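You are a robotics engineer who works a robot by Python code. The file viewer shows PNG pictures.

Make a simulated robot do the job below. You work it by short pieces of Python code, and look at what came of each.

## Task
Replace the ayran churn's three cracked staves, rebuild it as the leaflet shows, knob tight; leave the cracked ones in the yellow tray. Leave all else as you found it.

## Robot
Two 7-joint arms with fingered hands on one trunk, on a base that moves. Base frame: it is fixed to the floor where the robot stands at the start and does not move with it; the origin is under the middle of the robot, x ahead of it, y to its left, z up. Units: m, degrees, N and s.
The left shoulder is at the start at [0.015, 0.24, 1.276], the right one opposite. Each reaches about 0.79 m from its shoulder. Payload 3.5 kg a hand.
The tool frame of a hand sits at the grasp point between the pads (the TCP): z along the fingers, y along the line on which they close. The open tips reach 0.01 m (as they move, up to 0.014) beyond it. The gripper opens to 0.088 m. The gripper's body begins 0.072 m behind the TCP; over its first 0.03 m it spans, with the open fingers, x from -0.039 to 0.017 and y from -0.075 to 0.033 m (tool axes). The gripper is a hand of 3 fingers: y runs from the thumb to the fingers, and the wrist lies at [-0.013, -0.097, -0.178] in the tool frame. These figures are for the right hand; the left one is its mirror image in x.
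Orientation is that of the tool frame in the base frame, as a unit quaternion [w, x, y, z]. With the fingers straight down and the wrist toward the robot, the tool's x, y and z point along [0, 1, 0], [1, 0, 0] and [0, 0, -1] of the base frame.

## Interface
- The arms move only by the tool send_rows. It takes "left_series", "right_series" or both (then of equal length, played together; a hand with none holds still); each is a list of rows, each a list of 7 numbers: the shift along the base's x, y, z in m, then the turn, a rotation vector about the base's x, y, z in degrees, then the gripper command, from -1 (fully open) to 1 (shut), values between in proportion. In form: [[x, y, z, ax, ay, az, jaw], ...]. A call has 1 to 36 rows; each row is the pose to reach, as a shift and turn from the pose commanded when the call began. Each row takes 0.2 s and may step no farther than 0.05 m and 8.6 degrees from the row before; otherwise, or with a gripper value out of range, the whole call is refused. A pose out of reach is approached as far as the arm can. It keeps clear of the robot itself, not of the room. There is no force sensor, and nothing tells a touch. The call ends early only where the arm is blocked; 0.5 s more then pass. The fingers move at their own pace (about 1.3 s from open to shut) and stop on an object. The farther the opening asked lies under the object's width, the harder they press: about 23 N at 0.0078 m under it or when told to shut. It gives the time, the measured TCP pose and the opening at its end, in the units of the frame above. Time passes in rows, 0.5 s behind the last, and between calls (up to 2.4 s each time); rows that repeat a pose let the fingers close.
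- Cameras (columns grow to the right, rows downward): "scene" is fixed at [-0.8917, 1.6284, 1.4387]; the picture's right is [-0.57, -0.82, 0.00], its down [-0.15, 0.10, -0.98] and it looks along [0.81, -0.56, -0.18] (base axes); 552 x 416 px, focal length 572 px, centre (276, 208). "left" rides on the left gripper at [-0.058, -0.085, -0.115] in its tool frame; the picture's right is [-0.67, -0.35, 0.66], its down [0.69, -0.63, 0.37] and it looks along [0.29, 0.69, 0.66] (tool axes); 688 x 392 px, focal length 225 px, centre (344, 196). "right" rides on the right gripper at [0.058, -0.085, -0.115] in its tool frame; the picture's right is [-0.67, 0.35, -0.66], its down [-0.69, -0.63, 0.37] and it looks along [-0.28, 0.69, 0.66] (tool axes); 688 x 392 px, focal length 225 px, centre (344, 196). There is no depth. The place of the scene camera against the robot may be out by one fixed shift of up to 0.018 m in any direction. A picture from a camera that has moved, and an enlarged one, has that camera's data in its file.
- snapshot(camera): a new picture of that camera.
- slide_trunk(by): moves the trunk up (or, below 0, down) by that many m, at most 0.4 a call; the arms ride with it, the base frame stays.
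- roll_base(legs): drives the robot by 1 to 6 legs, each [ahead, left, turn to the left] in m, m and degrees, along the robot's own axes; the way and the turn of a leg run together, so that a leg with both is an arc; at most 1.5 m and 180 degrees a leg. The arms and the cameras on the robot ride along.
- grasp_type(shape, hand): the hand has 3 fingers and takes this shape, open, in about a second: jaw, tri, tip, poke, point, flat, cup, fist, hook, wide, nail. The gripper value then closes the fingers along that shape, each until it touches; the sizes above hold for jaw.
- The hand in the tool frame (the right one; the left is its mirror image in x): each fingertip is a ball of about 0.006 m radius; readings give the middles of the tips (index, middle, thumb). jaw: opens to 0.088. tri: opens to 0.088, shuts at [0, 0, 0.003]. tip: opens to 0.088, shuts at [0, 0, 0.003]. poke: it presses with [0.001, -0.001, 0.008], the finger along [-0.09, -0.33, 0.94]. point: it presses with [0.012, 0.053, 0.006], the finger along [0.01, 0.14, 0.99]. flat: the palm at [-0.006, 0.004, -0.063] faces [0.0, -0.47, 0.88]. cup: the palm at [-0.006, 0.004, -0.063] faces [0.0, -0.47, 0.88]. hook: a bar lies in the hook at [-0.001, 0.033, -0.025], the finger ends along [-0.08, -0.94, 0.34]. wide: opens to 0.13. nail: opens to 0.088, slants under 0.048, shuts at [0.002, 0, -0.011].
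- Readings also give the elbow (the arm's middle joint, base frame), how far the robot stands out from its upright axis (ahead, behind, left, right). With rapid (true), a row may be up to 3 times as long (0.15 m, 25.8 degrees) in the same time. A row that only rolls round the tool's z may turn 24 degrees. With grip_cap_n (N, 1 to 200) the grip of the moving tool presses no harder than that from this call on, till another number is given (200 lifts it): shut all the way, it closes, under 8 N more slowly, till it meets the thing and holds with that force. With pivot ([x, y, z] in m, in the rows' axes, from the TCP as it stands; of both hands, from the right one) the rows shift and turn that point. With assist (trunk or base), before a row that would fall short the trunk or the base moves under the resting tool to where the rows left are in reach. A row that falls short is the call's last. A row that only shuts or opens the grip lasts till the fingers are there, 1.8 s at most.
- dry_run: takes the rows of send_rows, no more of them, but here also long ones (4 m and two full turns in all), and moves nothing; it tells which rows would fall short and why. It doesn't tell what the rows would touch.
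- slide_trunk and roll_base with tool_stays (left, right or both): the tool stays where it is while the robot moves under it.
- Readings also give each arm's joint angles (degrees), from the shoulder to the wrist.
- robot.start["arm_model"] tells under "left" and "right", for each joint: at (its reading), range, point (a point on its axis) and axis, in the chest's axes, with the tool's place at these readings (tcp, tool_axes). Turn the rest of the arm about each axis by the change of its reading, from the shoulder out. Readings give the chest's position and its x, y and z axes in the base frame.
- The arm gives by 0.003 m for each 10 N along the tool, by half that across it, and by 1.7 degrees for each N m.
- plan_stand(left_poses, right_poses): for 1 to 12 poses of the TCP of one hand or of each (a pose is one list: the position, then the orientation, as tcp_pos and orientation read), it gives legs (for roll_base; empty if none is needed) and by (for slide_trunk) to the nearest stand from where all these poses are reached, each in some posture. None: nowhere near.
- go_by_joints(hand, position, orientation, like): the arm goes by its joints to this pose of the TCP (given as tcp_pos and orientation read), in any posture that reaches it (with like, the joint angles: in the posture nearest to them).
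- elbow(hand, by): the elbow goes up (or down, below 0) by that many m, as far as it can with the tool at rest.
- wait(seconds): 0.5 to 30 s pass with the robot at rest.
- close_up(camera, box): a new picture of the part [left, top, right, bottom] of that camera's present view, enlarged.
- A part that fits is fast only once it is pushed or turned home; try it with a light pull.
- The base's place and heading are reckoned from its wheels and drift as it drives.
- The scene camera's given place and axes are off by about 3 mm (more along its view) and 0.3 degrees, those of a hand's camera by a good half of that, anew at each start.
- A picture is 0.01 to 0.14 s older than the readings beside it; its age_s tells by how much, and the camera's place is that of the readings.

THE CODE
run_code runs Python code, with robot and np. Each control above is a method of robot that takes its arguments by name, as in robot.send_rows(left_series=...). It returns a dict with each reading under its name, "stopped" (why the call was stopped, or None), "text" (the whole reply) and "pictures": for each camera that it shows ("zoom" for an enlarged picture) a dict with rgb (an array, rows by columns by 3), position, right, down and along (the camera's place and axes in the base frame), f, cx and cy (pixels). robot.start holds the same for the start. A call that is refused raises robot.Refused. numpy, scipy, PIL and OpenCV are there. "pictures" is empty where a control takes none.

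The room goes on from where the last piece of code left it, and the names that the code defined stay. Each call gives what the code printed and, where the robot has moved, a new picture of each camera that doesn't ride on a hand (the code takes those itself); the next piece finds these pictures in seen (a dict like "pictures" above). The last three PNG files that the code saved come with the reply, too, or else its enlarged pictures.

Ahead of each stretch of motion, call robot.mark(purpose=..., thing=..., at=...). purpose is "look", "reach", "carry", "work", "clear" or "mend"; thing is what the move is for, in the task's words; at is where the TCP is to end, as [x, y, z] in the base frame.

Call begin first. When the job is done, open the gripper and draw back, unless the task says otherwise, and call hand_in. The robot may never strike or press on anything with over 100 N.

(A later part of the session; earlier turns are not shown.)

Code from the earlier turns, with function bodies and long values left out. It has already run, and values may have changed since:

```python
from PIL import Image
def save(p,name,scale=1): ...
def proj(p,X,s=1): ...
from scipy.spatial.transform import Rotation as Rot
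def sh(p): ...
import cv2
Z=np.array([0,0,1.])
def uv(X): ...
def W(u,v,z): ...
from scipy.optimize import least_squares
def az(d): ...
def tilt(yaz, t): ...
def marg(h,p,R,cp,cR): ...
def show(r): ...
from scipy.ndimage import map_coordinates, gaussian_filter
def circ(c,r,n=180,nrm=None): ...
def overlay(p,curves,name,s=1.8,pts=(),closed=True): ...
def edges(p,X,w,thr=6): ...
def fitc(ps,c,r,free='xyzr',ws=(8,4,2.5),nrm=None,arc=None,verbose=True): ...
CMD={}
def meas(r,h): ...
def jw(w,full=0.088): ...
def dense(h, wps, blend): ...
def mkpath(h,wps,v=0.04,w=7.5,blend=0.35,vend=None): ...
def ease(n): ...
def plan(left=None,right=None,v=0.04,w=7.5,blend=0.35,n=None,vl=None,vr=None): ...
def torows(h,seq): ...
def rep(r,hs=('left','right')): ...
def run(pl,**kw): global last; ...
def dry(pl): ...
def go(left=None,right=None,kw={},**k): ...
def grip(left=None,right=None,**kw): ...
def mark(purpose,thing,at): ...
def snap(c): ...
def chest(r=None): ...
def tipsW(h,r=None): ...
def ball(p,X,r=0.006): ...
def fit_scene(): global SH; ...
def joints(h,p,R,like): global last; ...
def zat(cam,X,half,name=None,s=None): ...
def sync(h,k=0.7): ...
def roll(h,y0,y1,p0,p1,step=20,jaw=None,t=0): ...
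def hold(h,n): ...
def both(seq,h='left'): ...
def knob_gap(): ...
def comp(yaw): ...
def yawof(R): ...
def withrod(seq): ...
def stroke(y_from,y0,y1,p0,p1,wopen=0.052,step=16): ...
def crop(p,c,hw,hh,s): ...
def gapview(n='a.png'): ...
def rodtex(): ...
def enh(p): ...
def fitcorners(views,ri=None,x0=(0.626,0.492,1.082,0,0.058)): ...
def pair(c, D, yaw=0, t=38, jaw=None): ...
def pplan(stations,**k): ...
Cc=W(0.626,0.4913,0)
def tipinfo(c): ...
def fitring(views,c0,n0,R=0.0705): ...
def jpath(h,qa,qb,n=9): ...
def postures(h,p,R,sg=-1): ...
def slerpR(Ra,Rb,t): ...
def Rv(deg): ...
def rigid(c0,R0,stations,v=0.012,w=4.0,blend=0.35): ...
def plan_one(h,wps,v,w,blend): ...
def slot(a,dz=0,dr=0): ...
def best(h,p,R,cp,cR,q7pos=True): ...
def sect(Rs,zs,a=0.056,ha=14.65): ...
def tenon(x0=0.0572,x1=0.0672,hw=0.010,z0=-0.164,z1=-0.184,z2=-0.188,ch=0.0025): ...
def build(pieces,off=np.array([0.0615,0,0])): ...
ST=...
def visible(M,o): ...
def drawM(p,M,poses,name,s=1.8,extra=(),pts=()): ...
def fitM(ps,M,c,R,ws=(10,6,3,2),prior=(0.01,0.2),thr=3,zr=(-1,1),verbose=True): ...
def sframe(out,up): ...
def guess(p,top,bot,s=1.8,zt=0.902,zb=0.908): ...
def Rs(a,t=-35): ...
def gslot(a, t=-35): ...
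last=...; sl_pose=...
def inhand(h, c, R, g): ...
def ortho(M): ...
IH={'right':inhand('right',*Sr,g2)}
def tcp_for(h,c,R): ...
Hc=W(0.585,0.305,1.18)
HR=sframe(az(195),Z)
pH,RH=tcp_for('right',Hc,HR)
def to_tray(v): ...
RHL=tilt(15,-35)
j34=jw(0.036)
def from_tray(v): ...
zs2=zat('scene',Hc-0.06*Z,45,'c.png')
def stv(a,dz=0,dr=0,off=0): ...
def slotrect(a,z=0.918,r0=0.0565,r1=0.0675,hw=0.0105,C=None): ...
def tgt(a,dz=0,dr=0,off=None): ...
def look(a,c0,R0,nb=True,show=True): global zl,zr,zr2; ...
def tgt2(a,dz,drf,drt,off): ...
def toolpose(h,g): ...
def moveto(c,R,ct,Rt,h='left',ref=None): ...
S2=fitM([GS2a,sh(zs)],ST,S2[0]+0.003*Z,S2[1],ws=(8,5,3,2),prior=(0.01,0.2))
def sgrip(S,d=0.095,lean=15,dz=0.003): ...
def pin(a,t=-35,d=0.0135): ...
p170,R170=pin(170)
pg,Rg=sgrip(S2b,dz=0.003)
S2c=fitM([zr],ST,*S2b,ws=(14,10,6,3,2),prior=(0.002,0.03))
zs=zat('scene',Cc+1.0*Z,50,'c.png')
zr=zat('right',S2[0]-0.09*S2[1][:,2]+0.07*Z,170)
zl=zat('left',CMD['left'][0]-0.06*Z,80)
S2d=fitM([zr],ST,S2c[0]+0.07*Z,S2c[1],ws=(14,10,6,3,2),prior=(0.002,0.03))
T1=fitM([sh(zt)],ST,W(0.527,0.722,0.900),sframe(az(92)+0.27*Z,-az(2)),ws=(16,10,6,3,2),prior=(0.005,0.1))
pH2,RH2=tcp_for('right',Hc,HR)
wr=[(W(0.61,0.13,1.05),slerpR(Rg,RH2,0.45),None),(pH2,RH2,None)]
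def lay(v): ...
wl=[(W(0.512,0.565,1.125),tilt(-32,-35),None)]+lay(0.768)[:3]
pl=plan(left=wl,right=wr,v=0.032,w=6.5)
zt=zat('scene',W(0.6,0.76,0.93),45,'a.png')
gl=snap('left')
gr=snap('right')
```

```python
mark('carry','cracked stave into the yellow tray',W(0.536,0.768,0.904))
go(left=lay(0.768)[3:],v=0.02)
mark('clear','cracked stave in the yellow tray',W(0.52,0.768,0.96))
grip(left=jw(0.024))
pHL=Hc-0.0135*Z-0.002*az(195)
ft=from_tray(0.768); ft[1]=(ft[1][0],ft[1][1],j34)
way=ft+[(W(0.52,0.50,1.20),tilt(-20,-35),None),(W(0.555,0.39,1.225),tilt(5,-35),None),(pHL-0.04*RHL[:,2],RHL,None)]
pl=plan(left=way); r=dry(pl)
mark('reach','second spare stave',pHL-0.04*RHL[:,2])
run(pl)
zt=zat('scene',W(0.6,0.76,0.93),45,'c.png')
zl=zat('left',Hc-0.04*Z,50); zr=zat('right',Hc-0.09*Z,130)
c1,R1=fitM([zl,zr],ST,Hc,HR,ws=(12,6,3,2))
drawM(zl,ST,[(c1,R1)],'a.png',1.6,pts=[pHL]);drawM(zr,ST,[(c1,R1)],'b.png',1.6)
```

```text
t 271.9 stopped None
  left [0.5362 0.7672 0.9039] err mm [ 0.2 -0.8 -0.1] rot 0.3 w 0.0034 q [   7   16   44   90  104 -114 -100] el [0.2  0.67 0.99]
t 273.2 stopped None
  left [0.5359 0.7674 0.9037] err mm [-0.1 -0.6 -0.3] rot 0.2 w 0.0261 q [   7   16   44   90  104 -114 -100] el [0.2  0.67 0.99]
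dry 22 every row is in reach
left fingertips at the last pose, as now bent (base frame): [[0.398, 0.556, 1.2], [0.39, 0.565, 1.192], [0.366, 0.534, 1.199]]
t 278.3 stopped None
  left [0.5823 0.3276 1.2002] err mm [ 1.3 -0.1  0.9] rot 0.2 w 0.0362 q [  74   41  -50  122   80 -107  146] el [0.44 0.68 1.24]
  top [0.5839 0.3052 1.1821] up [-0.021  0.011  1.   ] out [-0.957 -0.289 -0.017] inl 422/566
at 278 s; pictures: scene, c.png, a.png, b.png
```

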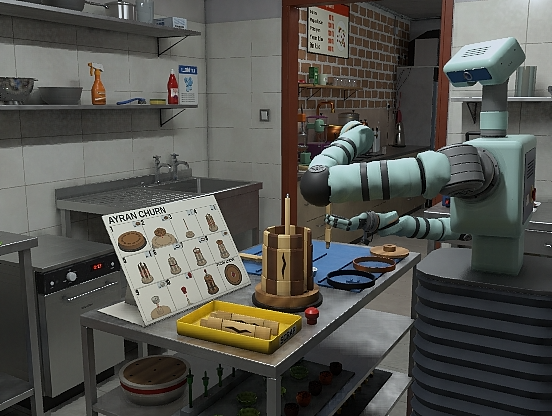

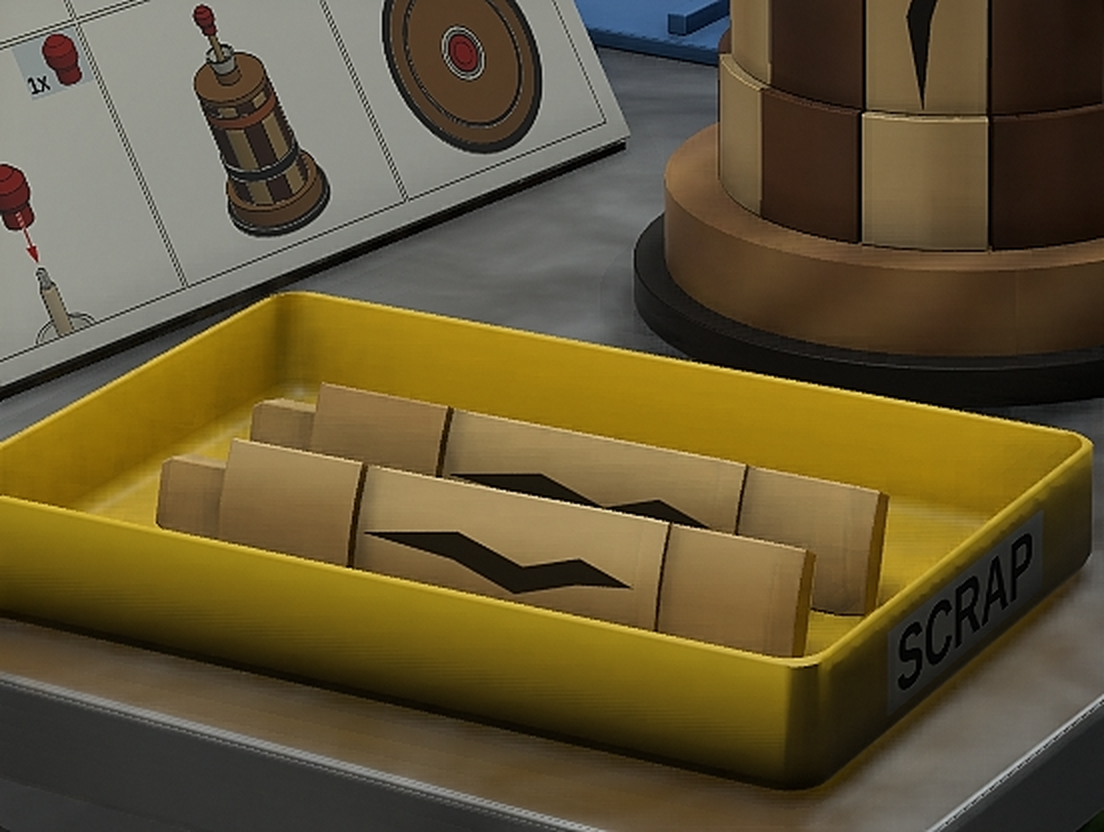

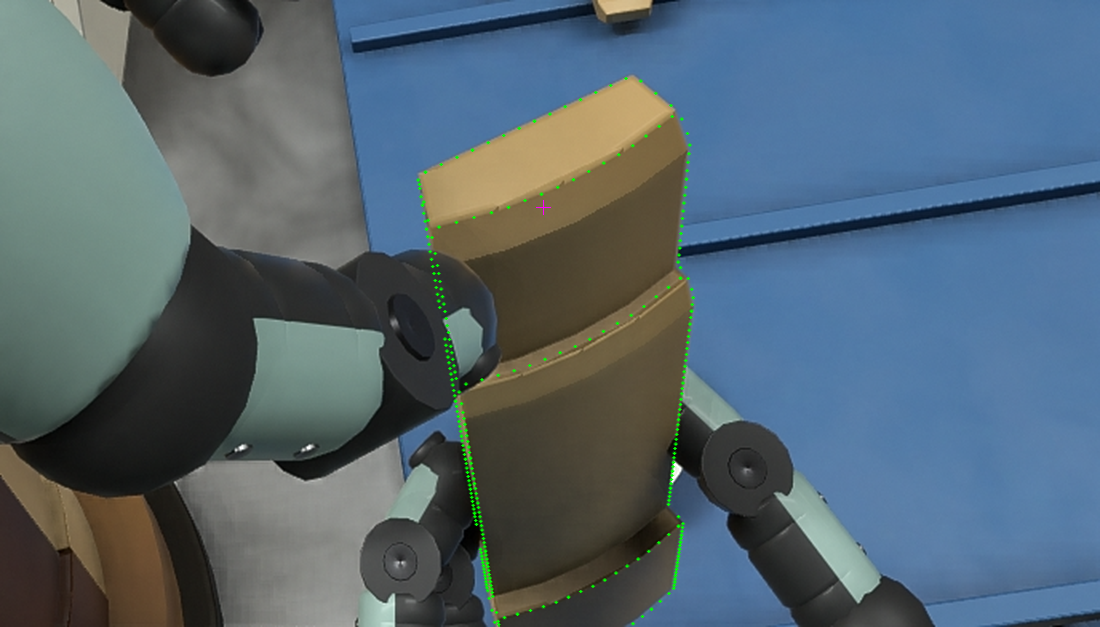

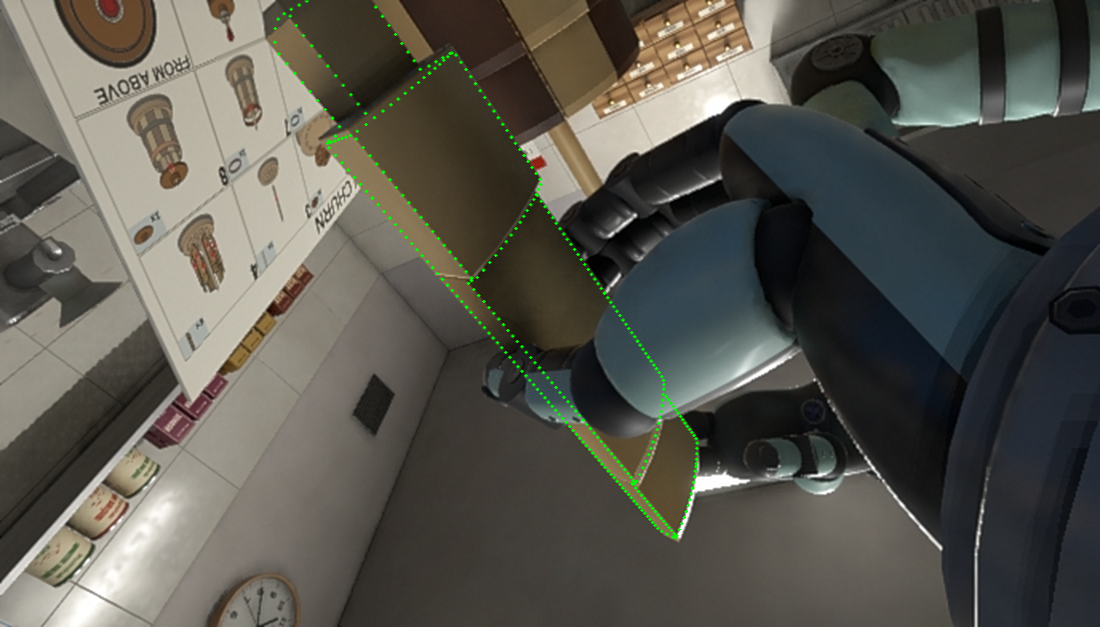

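```python
RHL2=tilt(16.5,-35)
pHL=c1-0.0145*Z-0.002*az(196.5)
mark('reach','second spare stave',pHL)
go(left=[(pHL,RHL2,j34)],v=0.015)
grip(left=1.0)
print('w',last['left_width'])
assert 0.0015<last['left_width']<0.009
pr,Rr_=CMD['right']; pRb=pr-0.05*Rr_[:,2]
mark('clear','second spare stave',pRb)
grip(right=jw(0.058))
go(right=[(pRb,RH,None)],v=0.025)
zl=zat('left',Hc-0.06*Z,70); zr=zat('right',Hc-0.09*Z,130)
c2,R2=fitM([zl,zr],ST,c1,R1,ws=(14,10,6,3,2))
IH['left']=inhand('left',c2,R2,zl); print(IH['left'])
drawM(zl,ST,[(c2,R2)],'a.png',1.6); drawM(zr,ST,[(c2,R2)],'b.png',1.6)
pt,Rt=stv(170,0.034,0.028)
wl=[(W(0.556,0.39,1.135),tilt(8,-35),None),(W(0.525,0.45,1.112),tilt(-6,-35),None),(pt,Rt,None)]
pl=plan(left=wl,v=0.025,w=6); r=dry(pl); print(uv(pt))
```

```text
t 280.2 stopped None
  left [0.5872 0.3071 1.1698] err mm [1.3 1.3 2.2] rot 0.2 w 0.0362 q [  72   36  -54  119   73 -107  149] el [0.44 0.66 1.22]
t 282.3 stopped None
  left [0.5873 0.3069 1.1693] err mm [1.5 1.1 1.7] rot 0.2 w 0.0044 q [  72   36  -54  119   73 -107  149] el [0.44 0.66 1.22]
w 0.0044
t 284.6 stopped None
  right [0.5856 0.3045 1.0902] err mm [ 0.5 -1.   0.9] rot 0.2 w 0.0593 q [ 19  34 -41 114 -37   2 -27] el [ 0.26 -0.05  1.03]
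t 285.5 stopped None
  right [0.5378 0.289  1.075 ] err mm [-0.8 -3.3 -1.5] rot 0.3 w 0.0593 q [ 24  48 -52 128 -21 -19 -16] el [ 0.26 -0.11  1.08]
  top [0.5834 0.3063 1.1787] up [-0.034  0.019  0.999] out [-0.977 -0.213 -0.029] inl 408/559
(array([-0.0052, -0.0011, -0.0087]), array([[ 0.0757, -0.8308, -0.5514],
       [-0.9971, -0.0716, -0.0288],
       [-0.0157,  0.552 , -0.8338]]))
dry 10 every row is in reach
left fingertips at the last pose, as now bent (base frame): [[0.27, 0.687, 1.108], [0.268, 0.698, 1.101], [0.252, 0.687, 1.105]]
[0.5386 0.5063 1.1071]
at 285 s; pictures: scene, a.png, b.png
```

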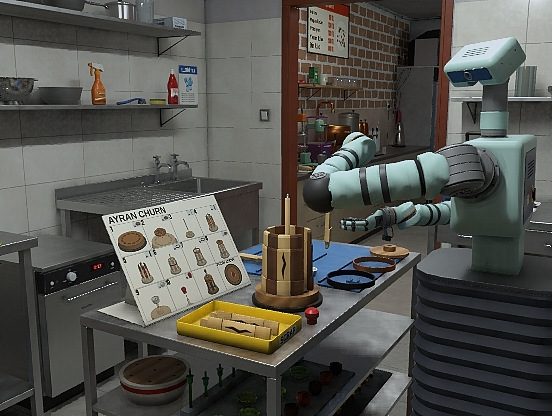

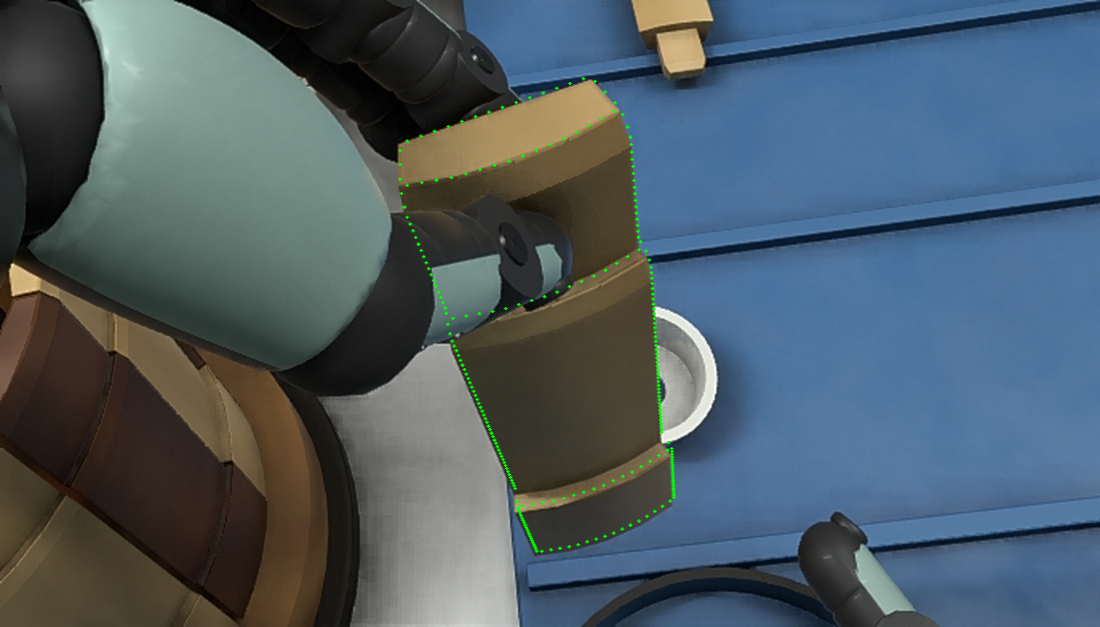

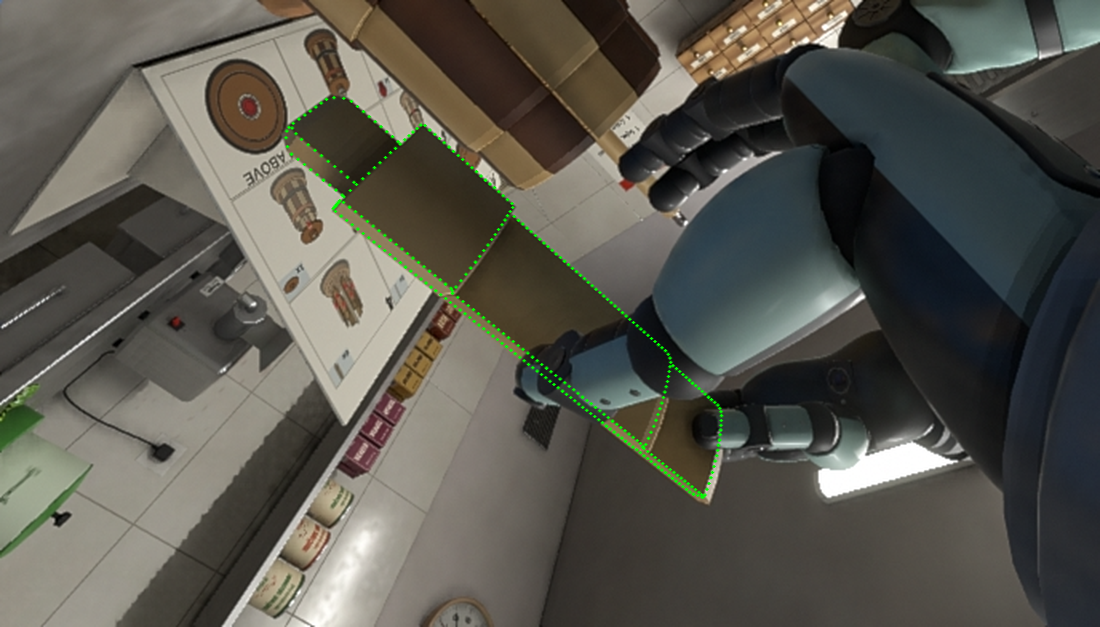

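```python
pt,Rt=stv(170,0.034,0.022)
wl=[(W(0.553,0.39,1.135),tilt(8,-35),None),(W(0.521,0.455,1.112),slerpR(tilt(8,-35),Rt,0.7),None),(stv(170,0.035,0.042)[0],Rt,None),(pt,Rt,None)]
mark('carry','second spare stave to the empty slot',pt)
go(left=wl,v=0.025,w=6)
def look2(a,c0,R0,cams=('left','right','scene'),show=True,nbs=(-30,30)):
    global zl,zr,zs,zs2
    zl=zat('left',c0-0.06*Z,95); zr=zat('right',c0-0.11*Z,80); zs=zat('scene',c0-0.11*Z,42); zs2=zat('scene',Cc+0.06*az(a)+0.93*Z,14)
    ps=[{'left':zl,'right':zr,'scene':sh(zs)}[k] for k in cams]
    c,R=fitM(ps,ST,c0,R0,ws=(10,7,5,3,2))
    out=[(c,R)]; fs=[]
    for b in a+np.array(nbs):
        cb,Rb=fitM([p for p in ps if p is not zr],ST,*tgt(b,off=W(-0.001,0.002,-0.001)),ws=(5,3,2),prior=(0.003,0.02),zr=(-0.166,1),verbose=False); out.append((cb,Rb))
        fs.append(cb-0.165*Rb[:,2]-(sl_pose(b)[0]-0.165*Z))
        print('  nb',b,'foot dev',(uv(fs[-1])*1000).round(1),'top dev',(uv(cb-sl_pose(b)[0])*1000).round(1))
    off=np.mean(fs,0); B=sl_pose(a)[1]; foot=c-0.165*R[:,2]
    print('  foot (rad,tan,z) mm',(B.T@(foot-(sl_pose(a)[0]-0.165*Z+off))*1000).round(1),' top',(B.T@(c-(sl_pose(a)[0]+off))*1000).round(1),'rot',np.degrees(Rot.from_matrix(B.T@R).as_rotvec()).round(1))
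    if show: drawM(zl,ST,out,'a.png',1.6); drawM(sh(zs),ST,out,'b.png',2); save(zs2,'c.png',1.6)
    return c,R,off
c3,R3,off3=look2(170,*tgt(170,0.034,0.022,off=0*Z))
```

```text
t 288.2 stopped None
  left [0.5447 0.5069 1.1072] err mm [0.2 1.7 0.1] rot 0.1 w 0.0043 q [ 39  76 -35 128  86 -57  82] el [0.28 0.84 1.23]
  top [0.5462 0.5045 1.1184] up [ 0.024 -0.011  1.   ] out [-0.998  0.052  0.025] inl 346/610
  nb 140 foot dev [-4.1  4.3 -0.3] top dev [-2.   1.6 -0.3]
  nb 200 foot dev [-2.7  3.4 -0.3] top dev [-1.9  3.3 -0.3]
  foot (rad,tan,z) mm [19.6  3.  35.4]  top [15.4  4.1 35.3] rot [-0.5 -1.5  7. ]
at 288 s; pictures: scene, a.png, b.png, c.png
```

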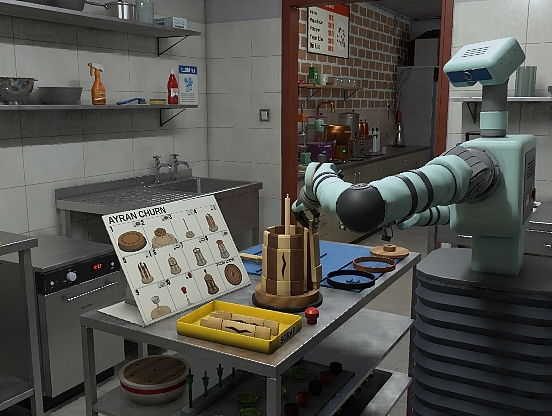

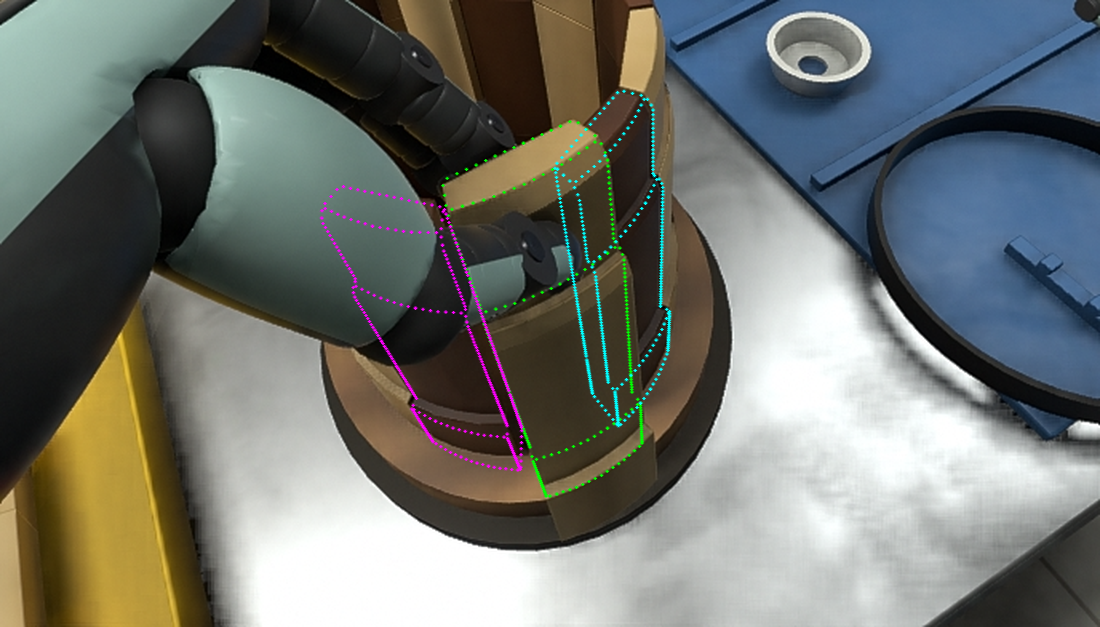

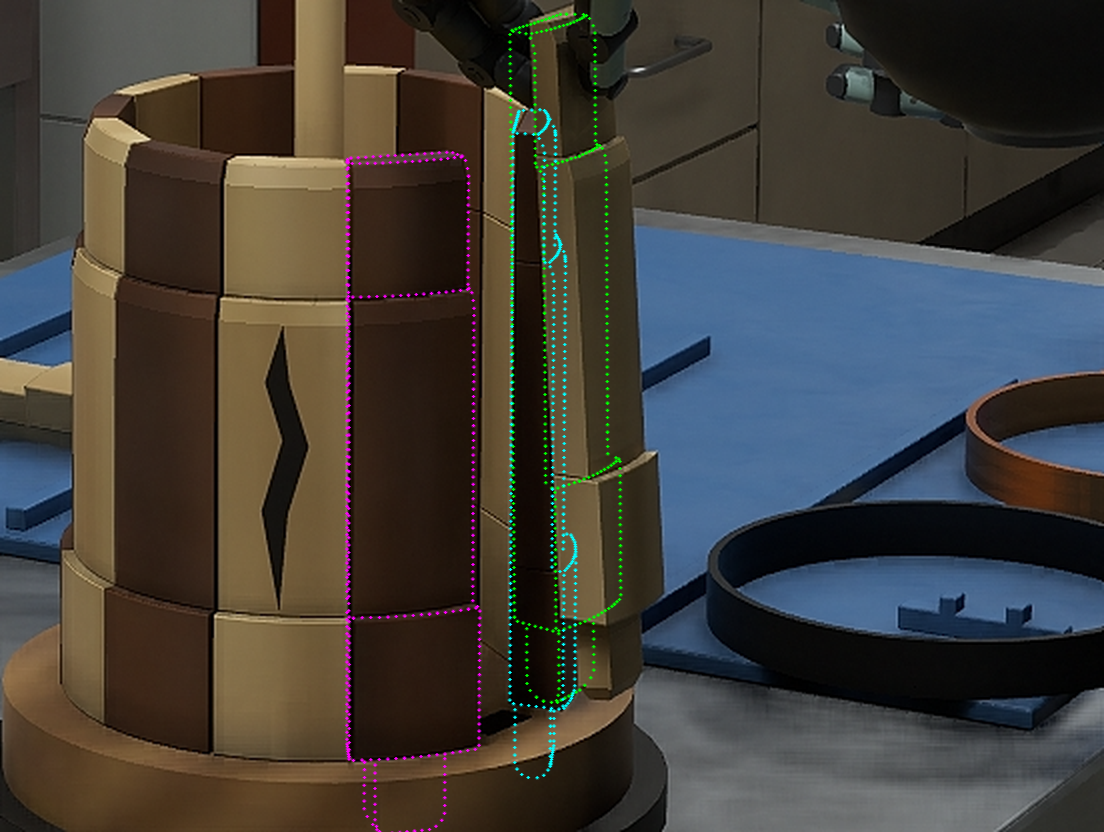

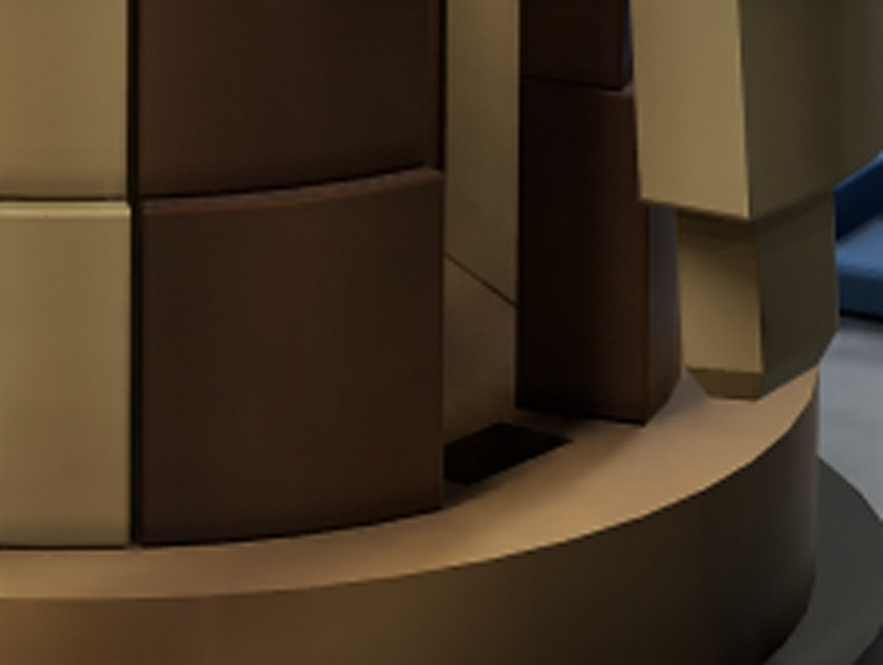

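```python
c3,R3,off3=look2(170,*tgt2(170,0.034,0.035,0.021,0*Z))
print(inhand('left',c3,R3,zl))
drawM(zr,ST,[(c3,R3)],'c.png',1.6)
```

```text
top [0.5451 0.5041 1.1203] up [ 0.093 -0.017  0.996] out [-0.964  0.249  0.094] inl 416/689
  nb 140 foot dev [-4.3  4.4 -0.2] top dev [-1.9  1.6 -0.3]
  nb 200 foot dev [-2.6  3.4 -0.4] top dev [-2.2  3.5 -0.4]
  foot (rad,tan,z) mm [31.9  4.5 38. ]  top [16.4  4.7 37.3] rot [ 0.1 -5.4 -4.5]
(array([-0.0085, -0.    , -0.0089]), array([[ 0.086 , -0.8251, -0.5583],
       [-0.9868, -0.1478,  0.0663],
       [-0.1374,  0.5453, -0.827 ]]))
at 288 s; pictures: a.png, b.png, c.png
```

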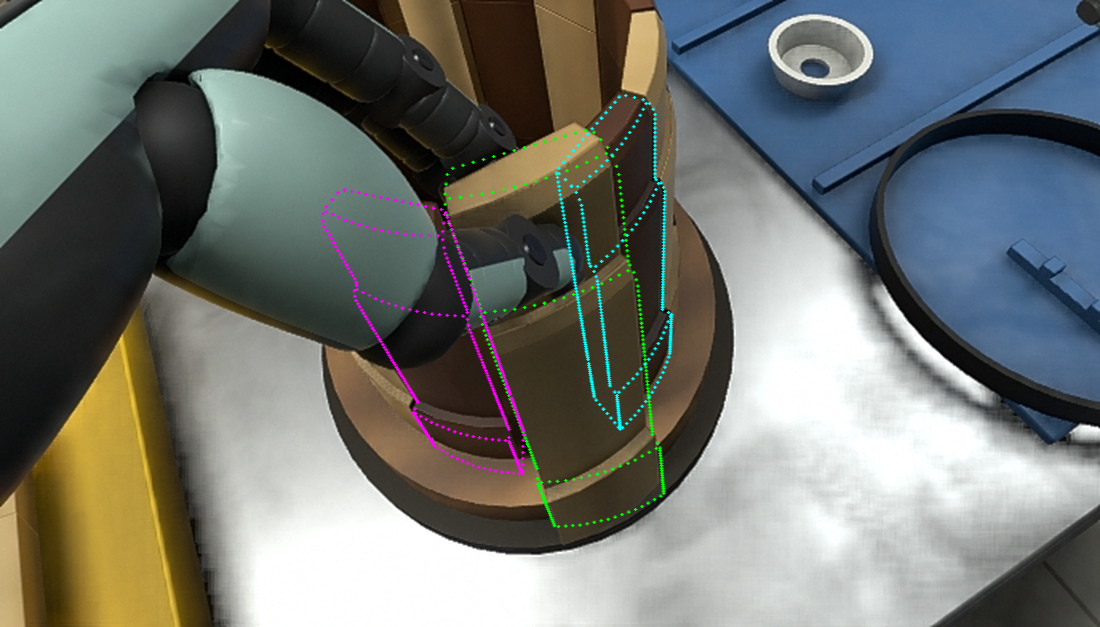

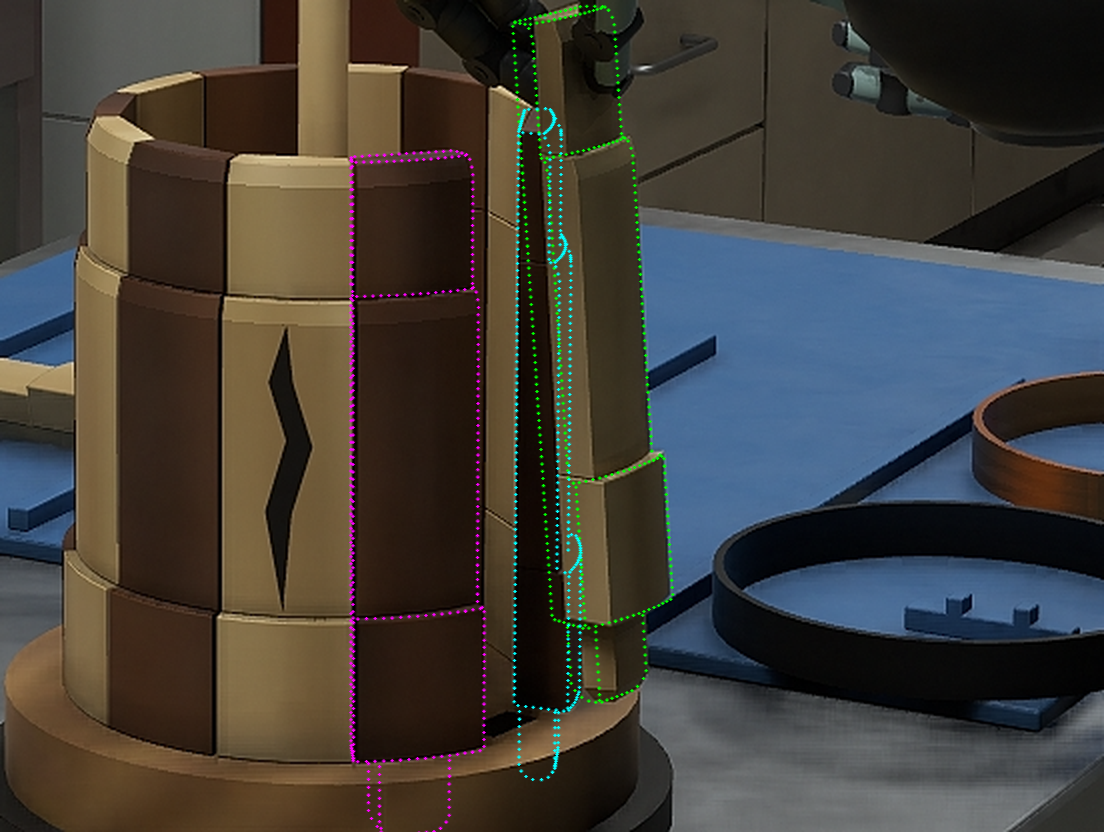

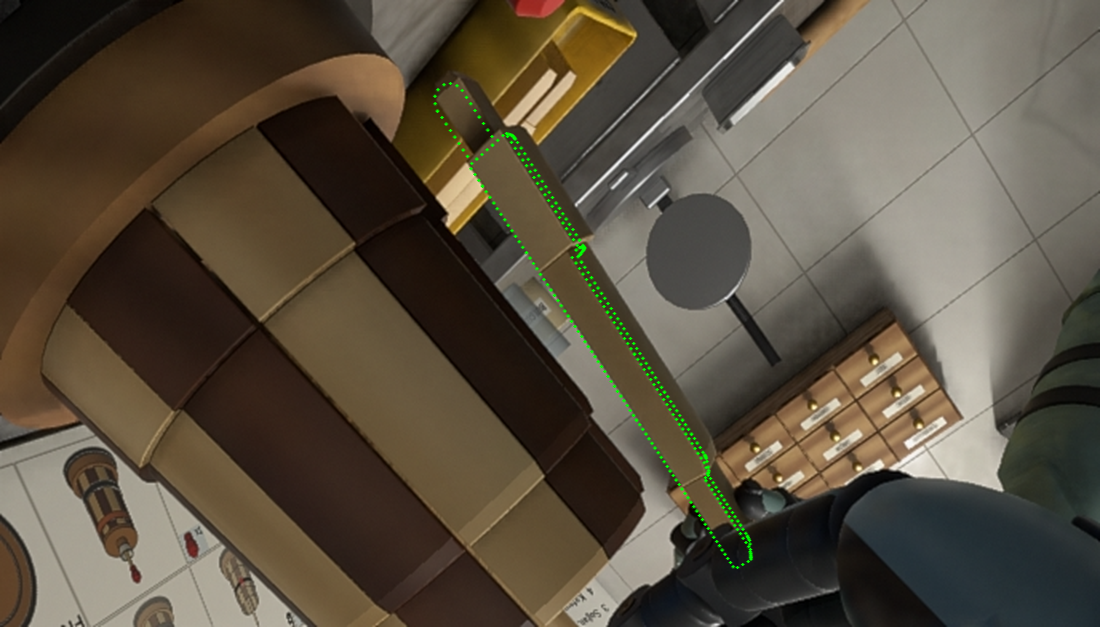

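```python
def churn_edges(cam,empty=()):
    P=[];T=[]
    def arc(r,z,a0,a1,n):
        for a in np.linspace(a0,a1,n):
            X=Cc+r*az(a)+z*Z; d=cam-X; d[2]=0
            if az(a)@d/np.linalg.norm(d)>0.2: P.append(X); T.append(az(a+90))
    for a in range(20,380,30):
        if a%360 in empty: continue
        arc(0.0735,0.918,a-13,a+13,12); arc(0.0735,0.959,a-13,a+13,12)
        for s in (-15,15):
            if s==15 and (a+30)%360 not in empty: continue
            d=cam-Cc-0.07*az(a+s); d[2]=0
            if az(a+s)@d/np.linalg.norm(d)>0.3:
                for z in np.linspace(0.921,0.956,10): P.append(Cc+0.0735*az(a+s)+z*Z); T.append(Z)
    arc(0.09,0.918,0,357,120)
    return np.array(P),np.array(T)
def regcam(p,empty=(),ws=(10,6,3,2),prior=0.004,name=None):
    P,T=churn_edges(p['position'],empty); im=gaussian_filter(p['rgb'].astype(float),(0.7,0.7,0)); d=np.zeros(3); H,Wd=im.shape[:2]
    for w in ws:
        X=P+d; q=proj(p,X); t=proj(p,X+1e-4*T)-q; t/=np.linalg.norm(t,axis=1)[:,None]; n=np.c_[t[:,1],-t[:,0]]
        ss=np.arange(-w,w+.01,0.25); S=q[:,None]+ss[None,:,None]*n[:,None]
        prof=np.stack([map_coordinates(im[...,k],[S[...,1]-0.5,S[...,0]-0.5],order=1,mode='nearest') for k in range(3)],-1)
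        g=np.linalg.norm(np.gradient(prof,0.25,axis=1),axis=2); i=(np.minimum(g,25+0.1*g)*(1-0.3*(ss/w)**2)).argmax(1)
        k=(g.max(1)>3)&(i>0)&(i<len(ss)-1)&(q[:,0]>3)&(q[:,0]<Wd-3)&(q[:,1]>3)&(q[:,1]<H-3)
        e=(q+ss[i][:,None]*n)[k]
        s=least_squares(lambda x:np.r_[((proj(p,P[k]+x)-e)*n[k]).sum(1),x/prior*2],d,loss='cauchy',f_scale=max(0.6,w/5),x_scale=1e-3); d=s.x
    q=dict(p); q['position']=p['position']-d
    print('  reg',p.get('cam'),(uv(d)*1000).round(1),'inl %d/%d'%((abs(s.fun)<0.8).sum(),len(s.fun)))
    if name: overlay(q,[],name,1.6,pts=()); im=np.array(Image.open(name)); [cv2.circle(im,(int(x[0]*4-2),int(x[1]*4-2)),4,(0,255,0),-1,cv2.LINE_AA,2) for x in proj(q,P,1.6)]; Image.fromarray(im).save(name)
    return q
ql=regcam(zl,(170,),name='a.png'); qr=regcam(zr,(170,),name='c.png'); qs=regcam(sh(zs),(170,),prior=0.002,name='b.png')
```

```text
reg left [-0.   3.3  0.6] inl 80/95
  reg right [-2.9  2.6 -2.7] inl 142/169
  reg scene [-2.2  2.3  0.3] inl 169/194
at 288 s; pictures: a.png, c.png, b.png
```

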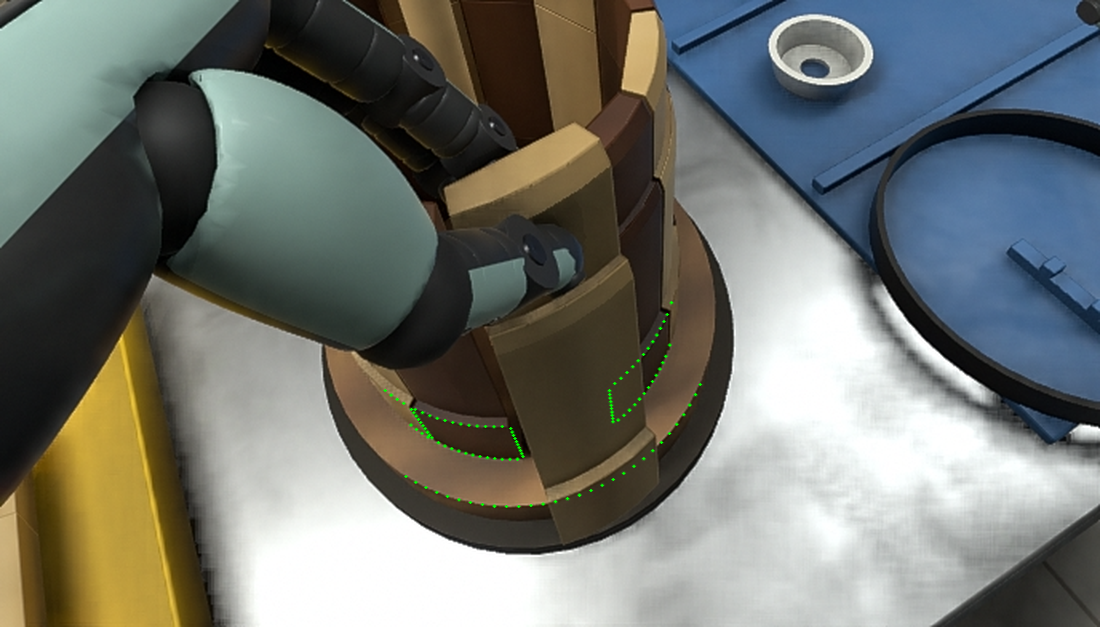

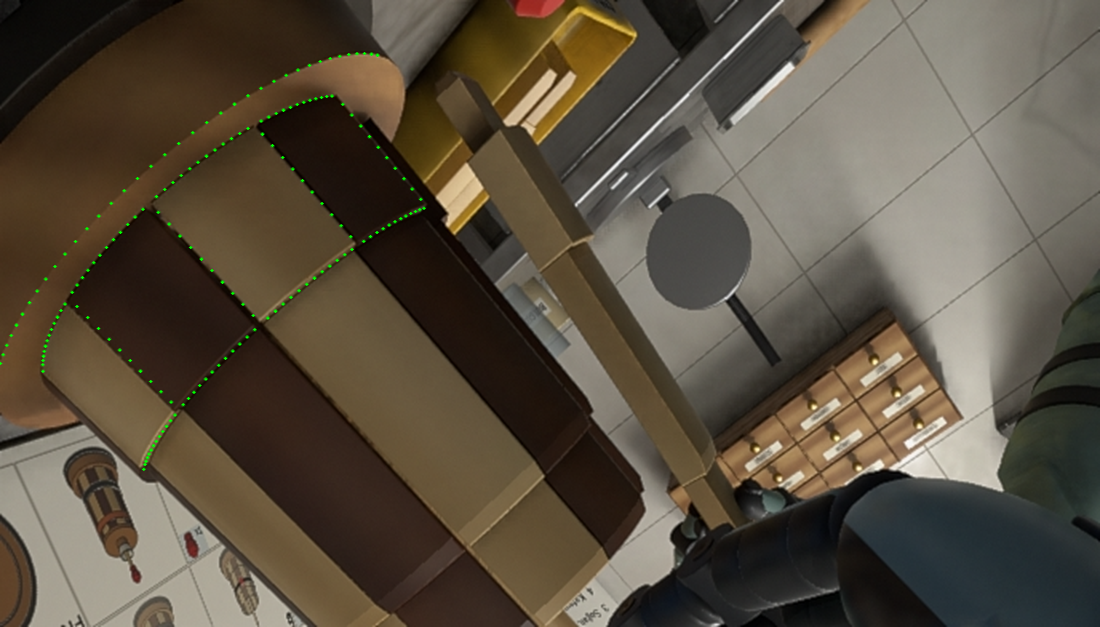

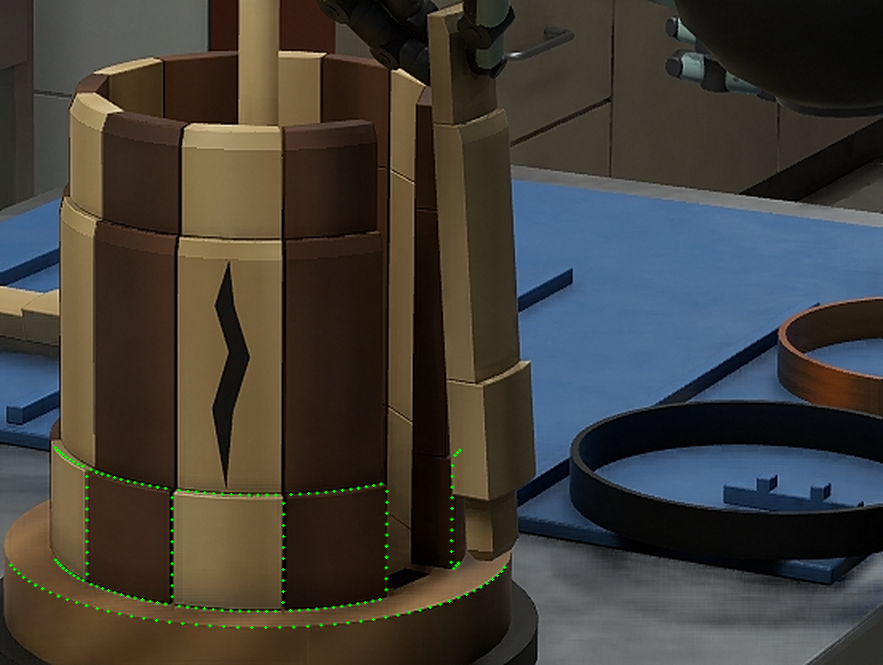

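```python
import io,contextlib,re
def fitbest(ps,starts,ws=(10,7,5,3,2)):
    best=None
    for c0,R0 in starts:
        buf=io.StringIO()
        with contextlib.redirect_stdout(buf): c,R=fitM(ps,ST,c0,R0,ws=ws)
        k=int(re.search(r'inl (\d+)/',buf.getvalue()).group(1))
        if best is None or k>best[0]: best=(k,c,R,buf.getvalue())
    print(best[3],end=''); return best[1],best[2]
def report(a,c,R):
    B=sl_pose(a)[1]; c0=sl_pose(a)[0]
    print('  tenon (rad,tan,z) mm',(B.T@(c-0.189*R[:,2]-(c0-0.189*Z))*1000).round(1),' top',(B.T@(c-c0)*1000).round(1),'rot',np.degrees(Rot.from_matrix(B.T@R).as_rotvec()).round(1))
def yawed(cR,d): return cR[0],Rot.from_rotvec(np.radians(d)*cR[1][:,2]).as_matrix()@cR[1]
st=[yawed(tgt2(170,0.035,f,0.02,0*Z),y) for f in (0.03,0.036) for y in (0,4,8)]
c3,R3=fitbest([ql,qr,qs],st); report(170,c3,R3)
drawM(ql,ST,[(c3,R3)],'a.png',1.6); drawM(qs,ST,[(c3,R3)],'b.png',2); drawM(qr,ST,[(c3,R3)],'c.png',1.6)
```

```text
top [0.5436 0.5017 1.1214] up [ 0.089 -0.026  0.996] out [-0.996  0.008  0.089] inl 818/927
  tenon (rad,tan,z) mm [38.9  2.1 38.9]  top [21.5  4.1 38.1] rot [-1.  -5.2  9.5]
at 288 s; pictures: a.png, b.png, c.png
```

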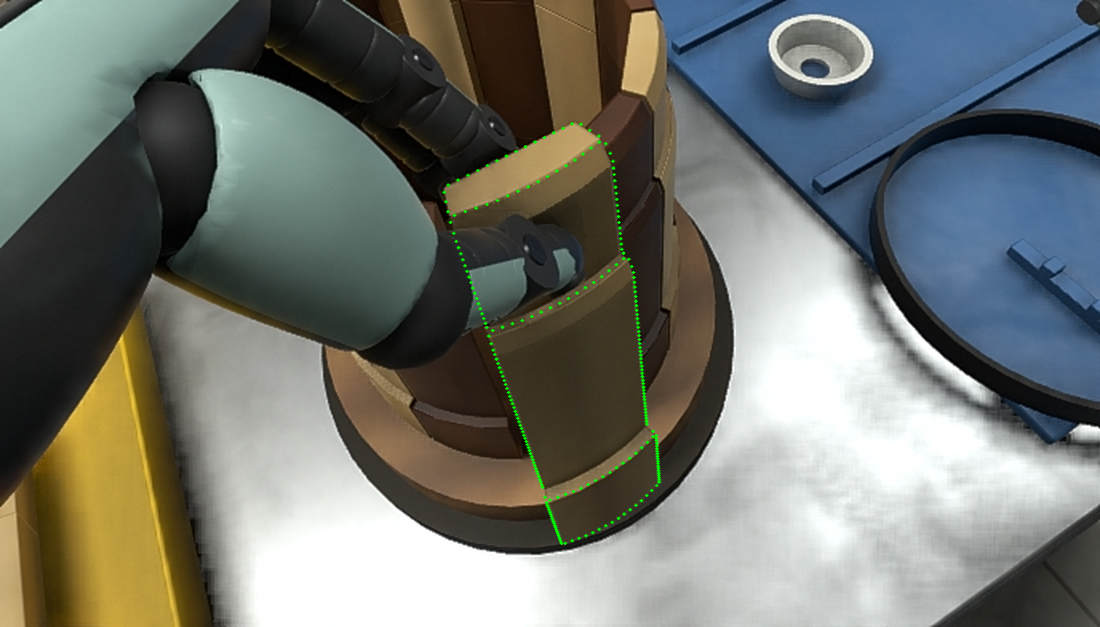

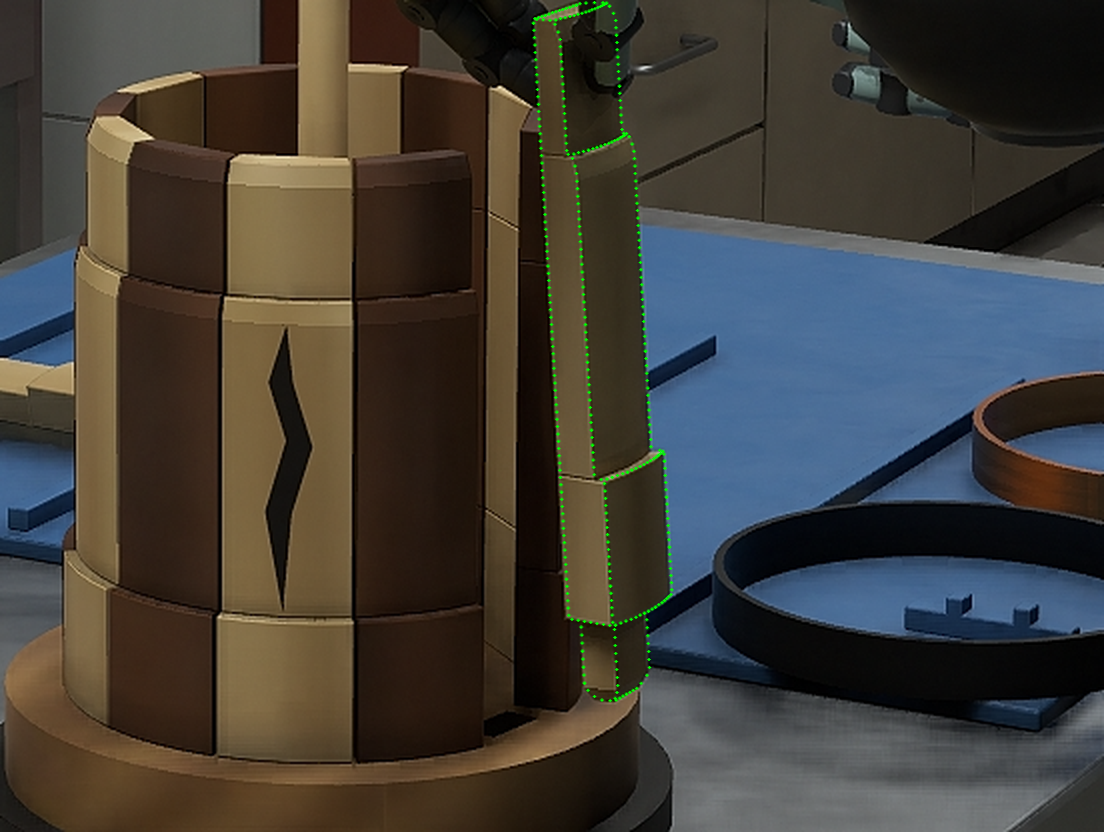

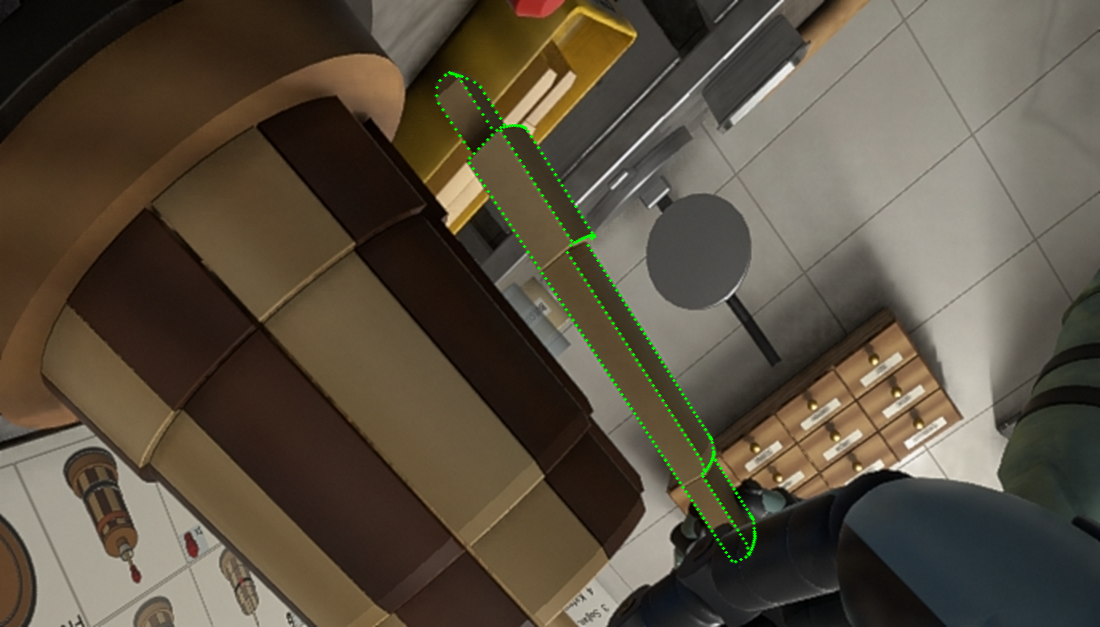

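```python
def look3(a,c0,R0,show=True):
    global zl,zr,zs,zs2,ql,qr,qs
    zl=zat('left',c0-0.06*Z,95); zr=zat('right',c0-0.11*Z,80); zs=zat('scene',c0-0.11*Z,42); zs2=zat('scene',Cc+0.06*az(a)+0.93*Z,14)
    ql=regcam(zl,(a,)); qs=regcam(sh(zs),(a,),prior=0.002); ps=[ql,qs]
    if a!=110: qr=regcam(zr,(a,)); ps.append(qr)
    st=[(c0,R0)]+[yawed((c0,R0),y) for y in (-3,3)]+[(c0,Rot.from_rotvec(np.radians(t)*az(a+90)).as_matrix()@R0) for t in (-1.5,1.5)]
    c,R=fitbest(ps,st,ws=(7,5,3,2)); report(a,c,R)
    if show: drawM(ql,ST,[(c,R)],'a.png',1.6); drawM(qs,ST,[(c,R)],'b.png',2); save(zs2,'c.png',1.6)
    return c,R
ref=CMD['left']; O=0*Z
p1,Ra=moveto(c3,R3,*tgt2(170,0.034,0.016,0.016,O),ref=ref)
ct,Rt=tgt2(170,0.030,0.004,0.004,O)
p2,Rb=moveto(c3,R3,ct,Rt,ref=ref)
pl=plan(left=[(p1,Ra,None),(p2,Rb,None)],v=0.006,w=3,blend=0.2); r=dry(pl)
mark('carry','second spare stave into the empty slot',p2)
run(pl)
c4,R4=look3(170,ct,Rt)
```

```text
dry 7 every row is in reach
left fingertips at the last pose, as now bent (base frame): [[0.293, 0.697, 1.1], [0.291, 0.706, 1.095], [0.276, 0.695, 1.099]]
t 290.8 stopped None
  left [0.5626 0.5065 1.0996] err mm [-1.6  1.   0.5] rot 0.2 w 0.0033 q [ 36  72 -34 120  94 -51  58] el [0.28 0.84 1.21]
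  reg left [0.8 3.3 0.6] inl 96/108
  reg scene [-1.6  1.1 -0.1] inl 162/189
  reg right [-2.7  1.8 -2.4] inl 151/184
  top [0.5618 0.5015 1.1124] up [ 0.064 -0.02   0.998] out [-0.967  0.244  0.067] inl 521/778
  tenon (rad,tan,z) mm [16.1 -0.4 29.5]  top [ 3.5  1.1 29.1] rot [-0.3 -3.8 -4.2]
at 291 s; pictures: scene, a.png, b.png, c.png
```

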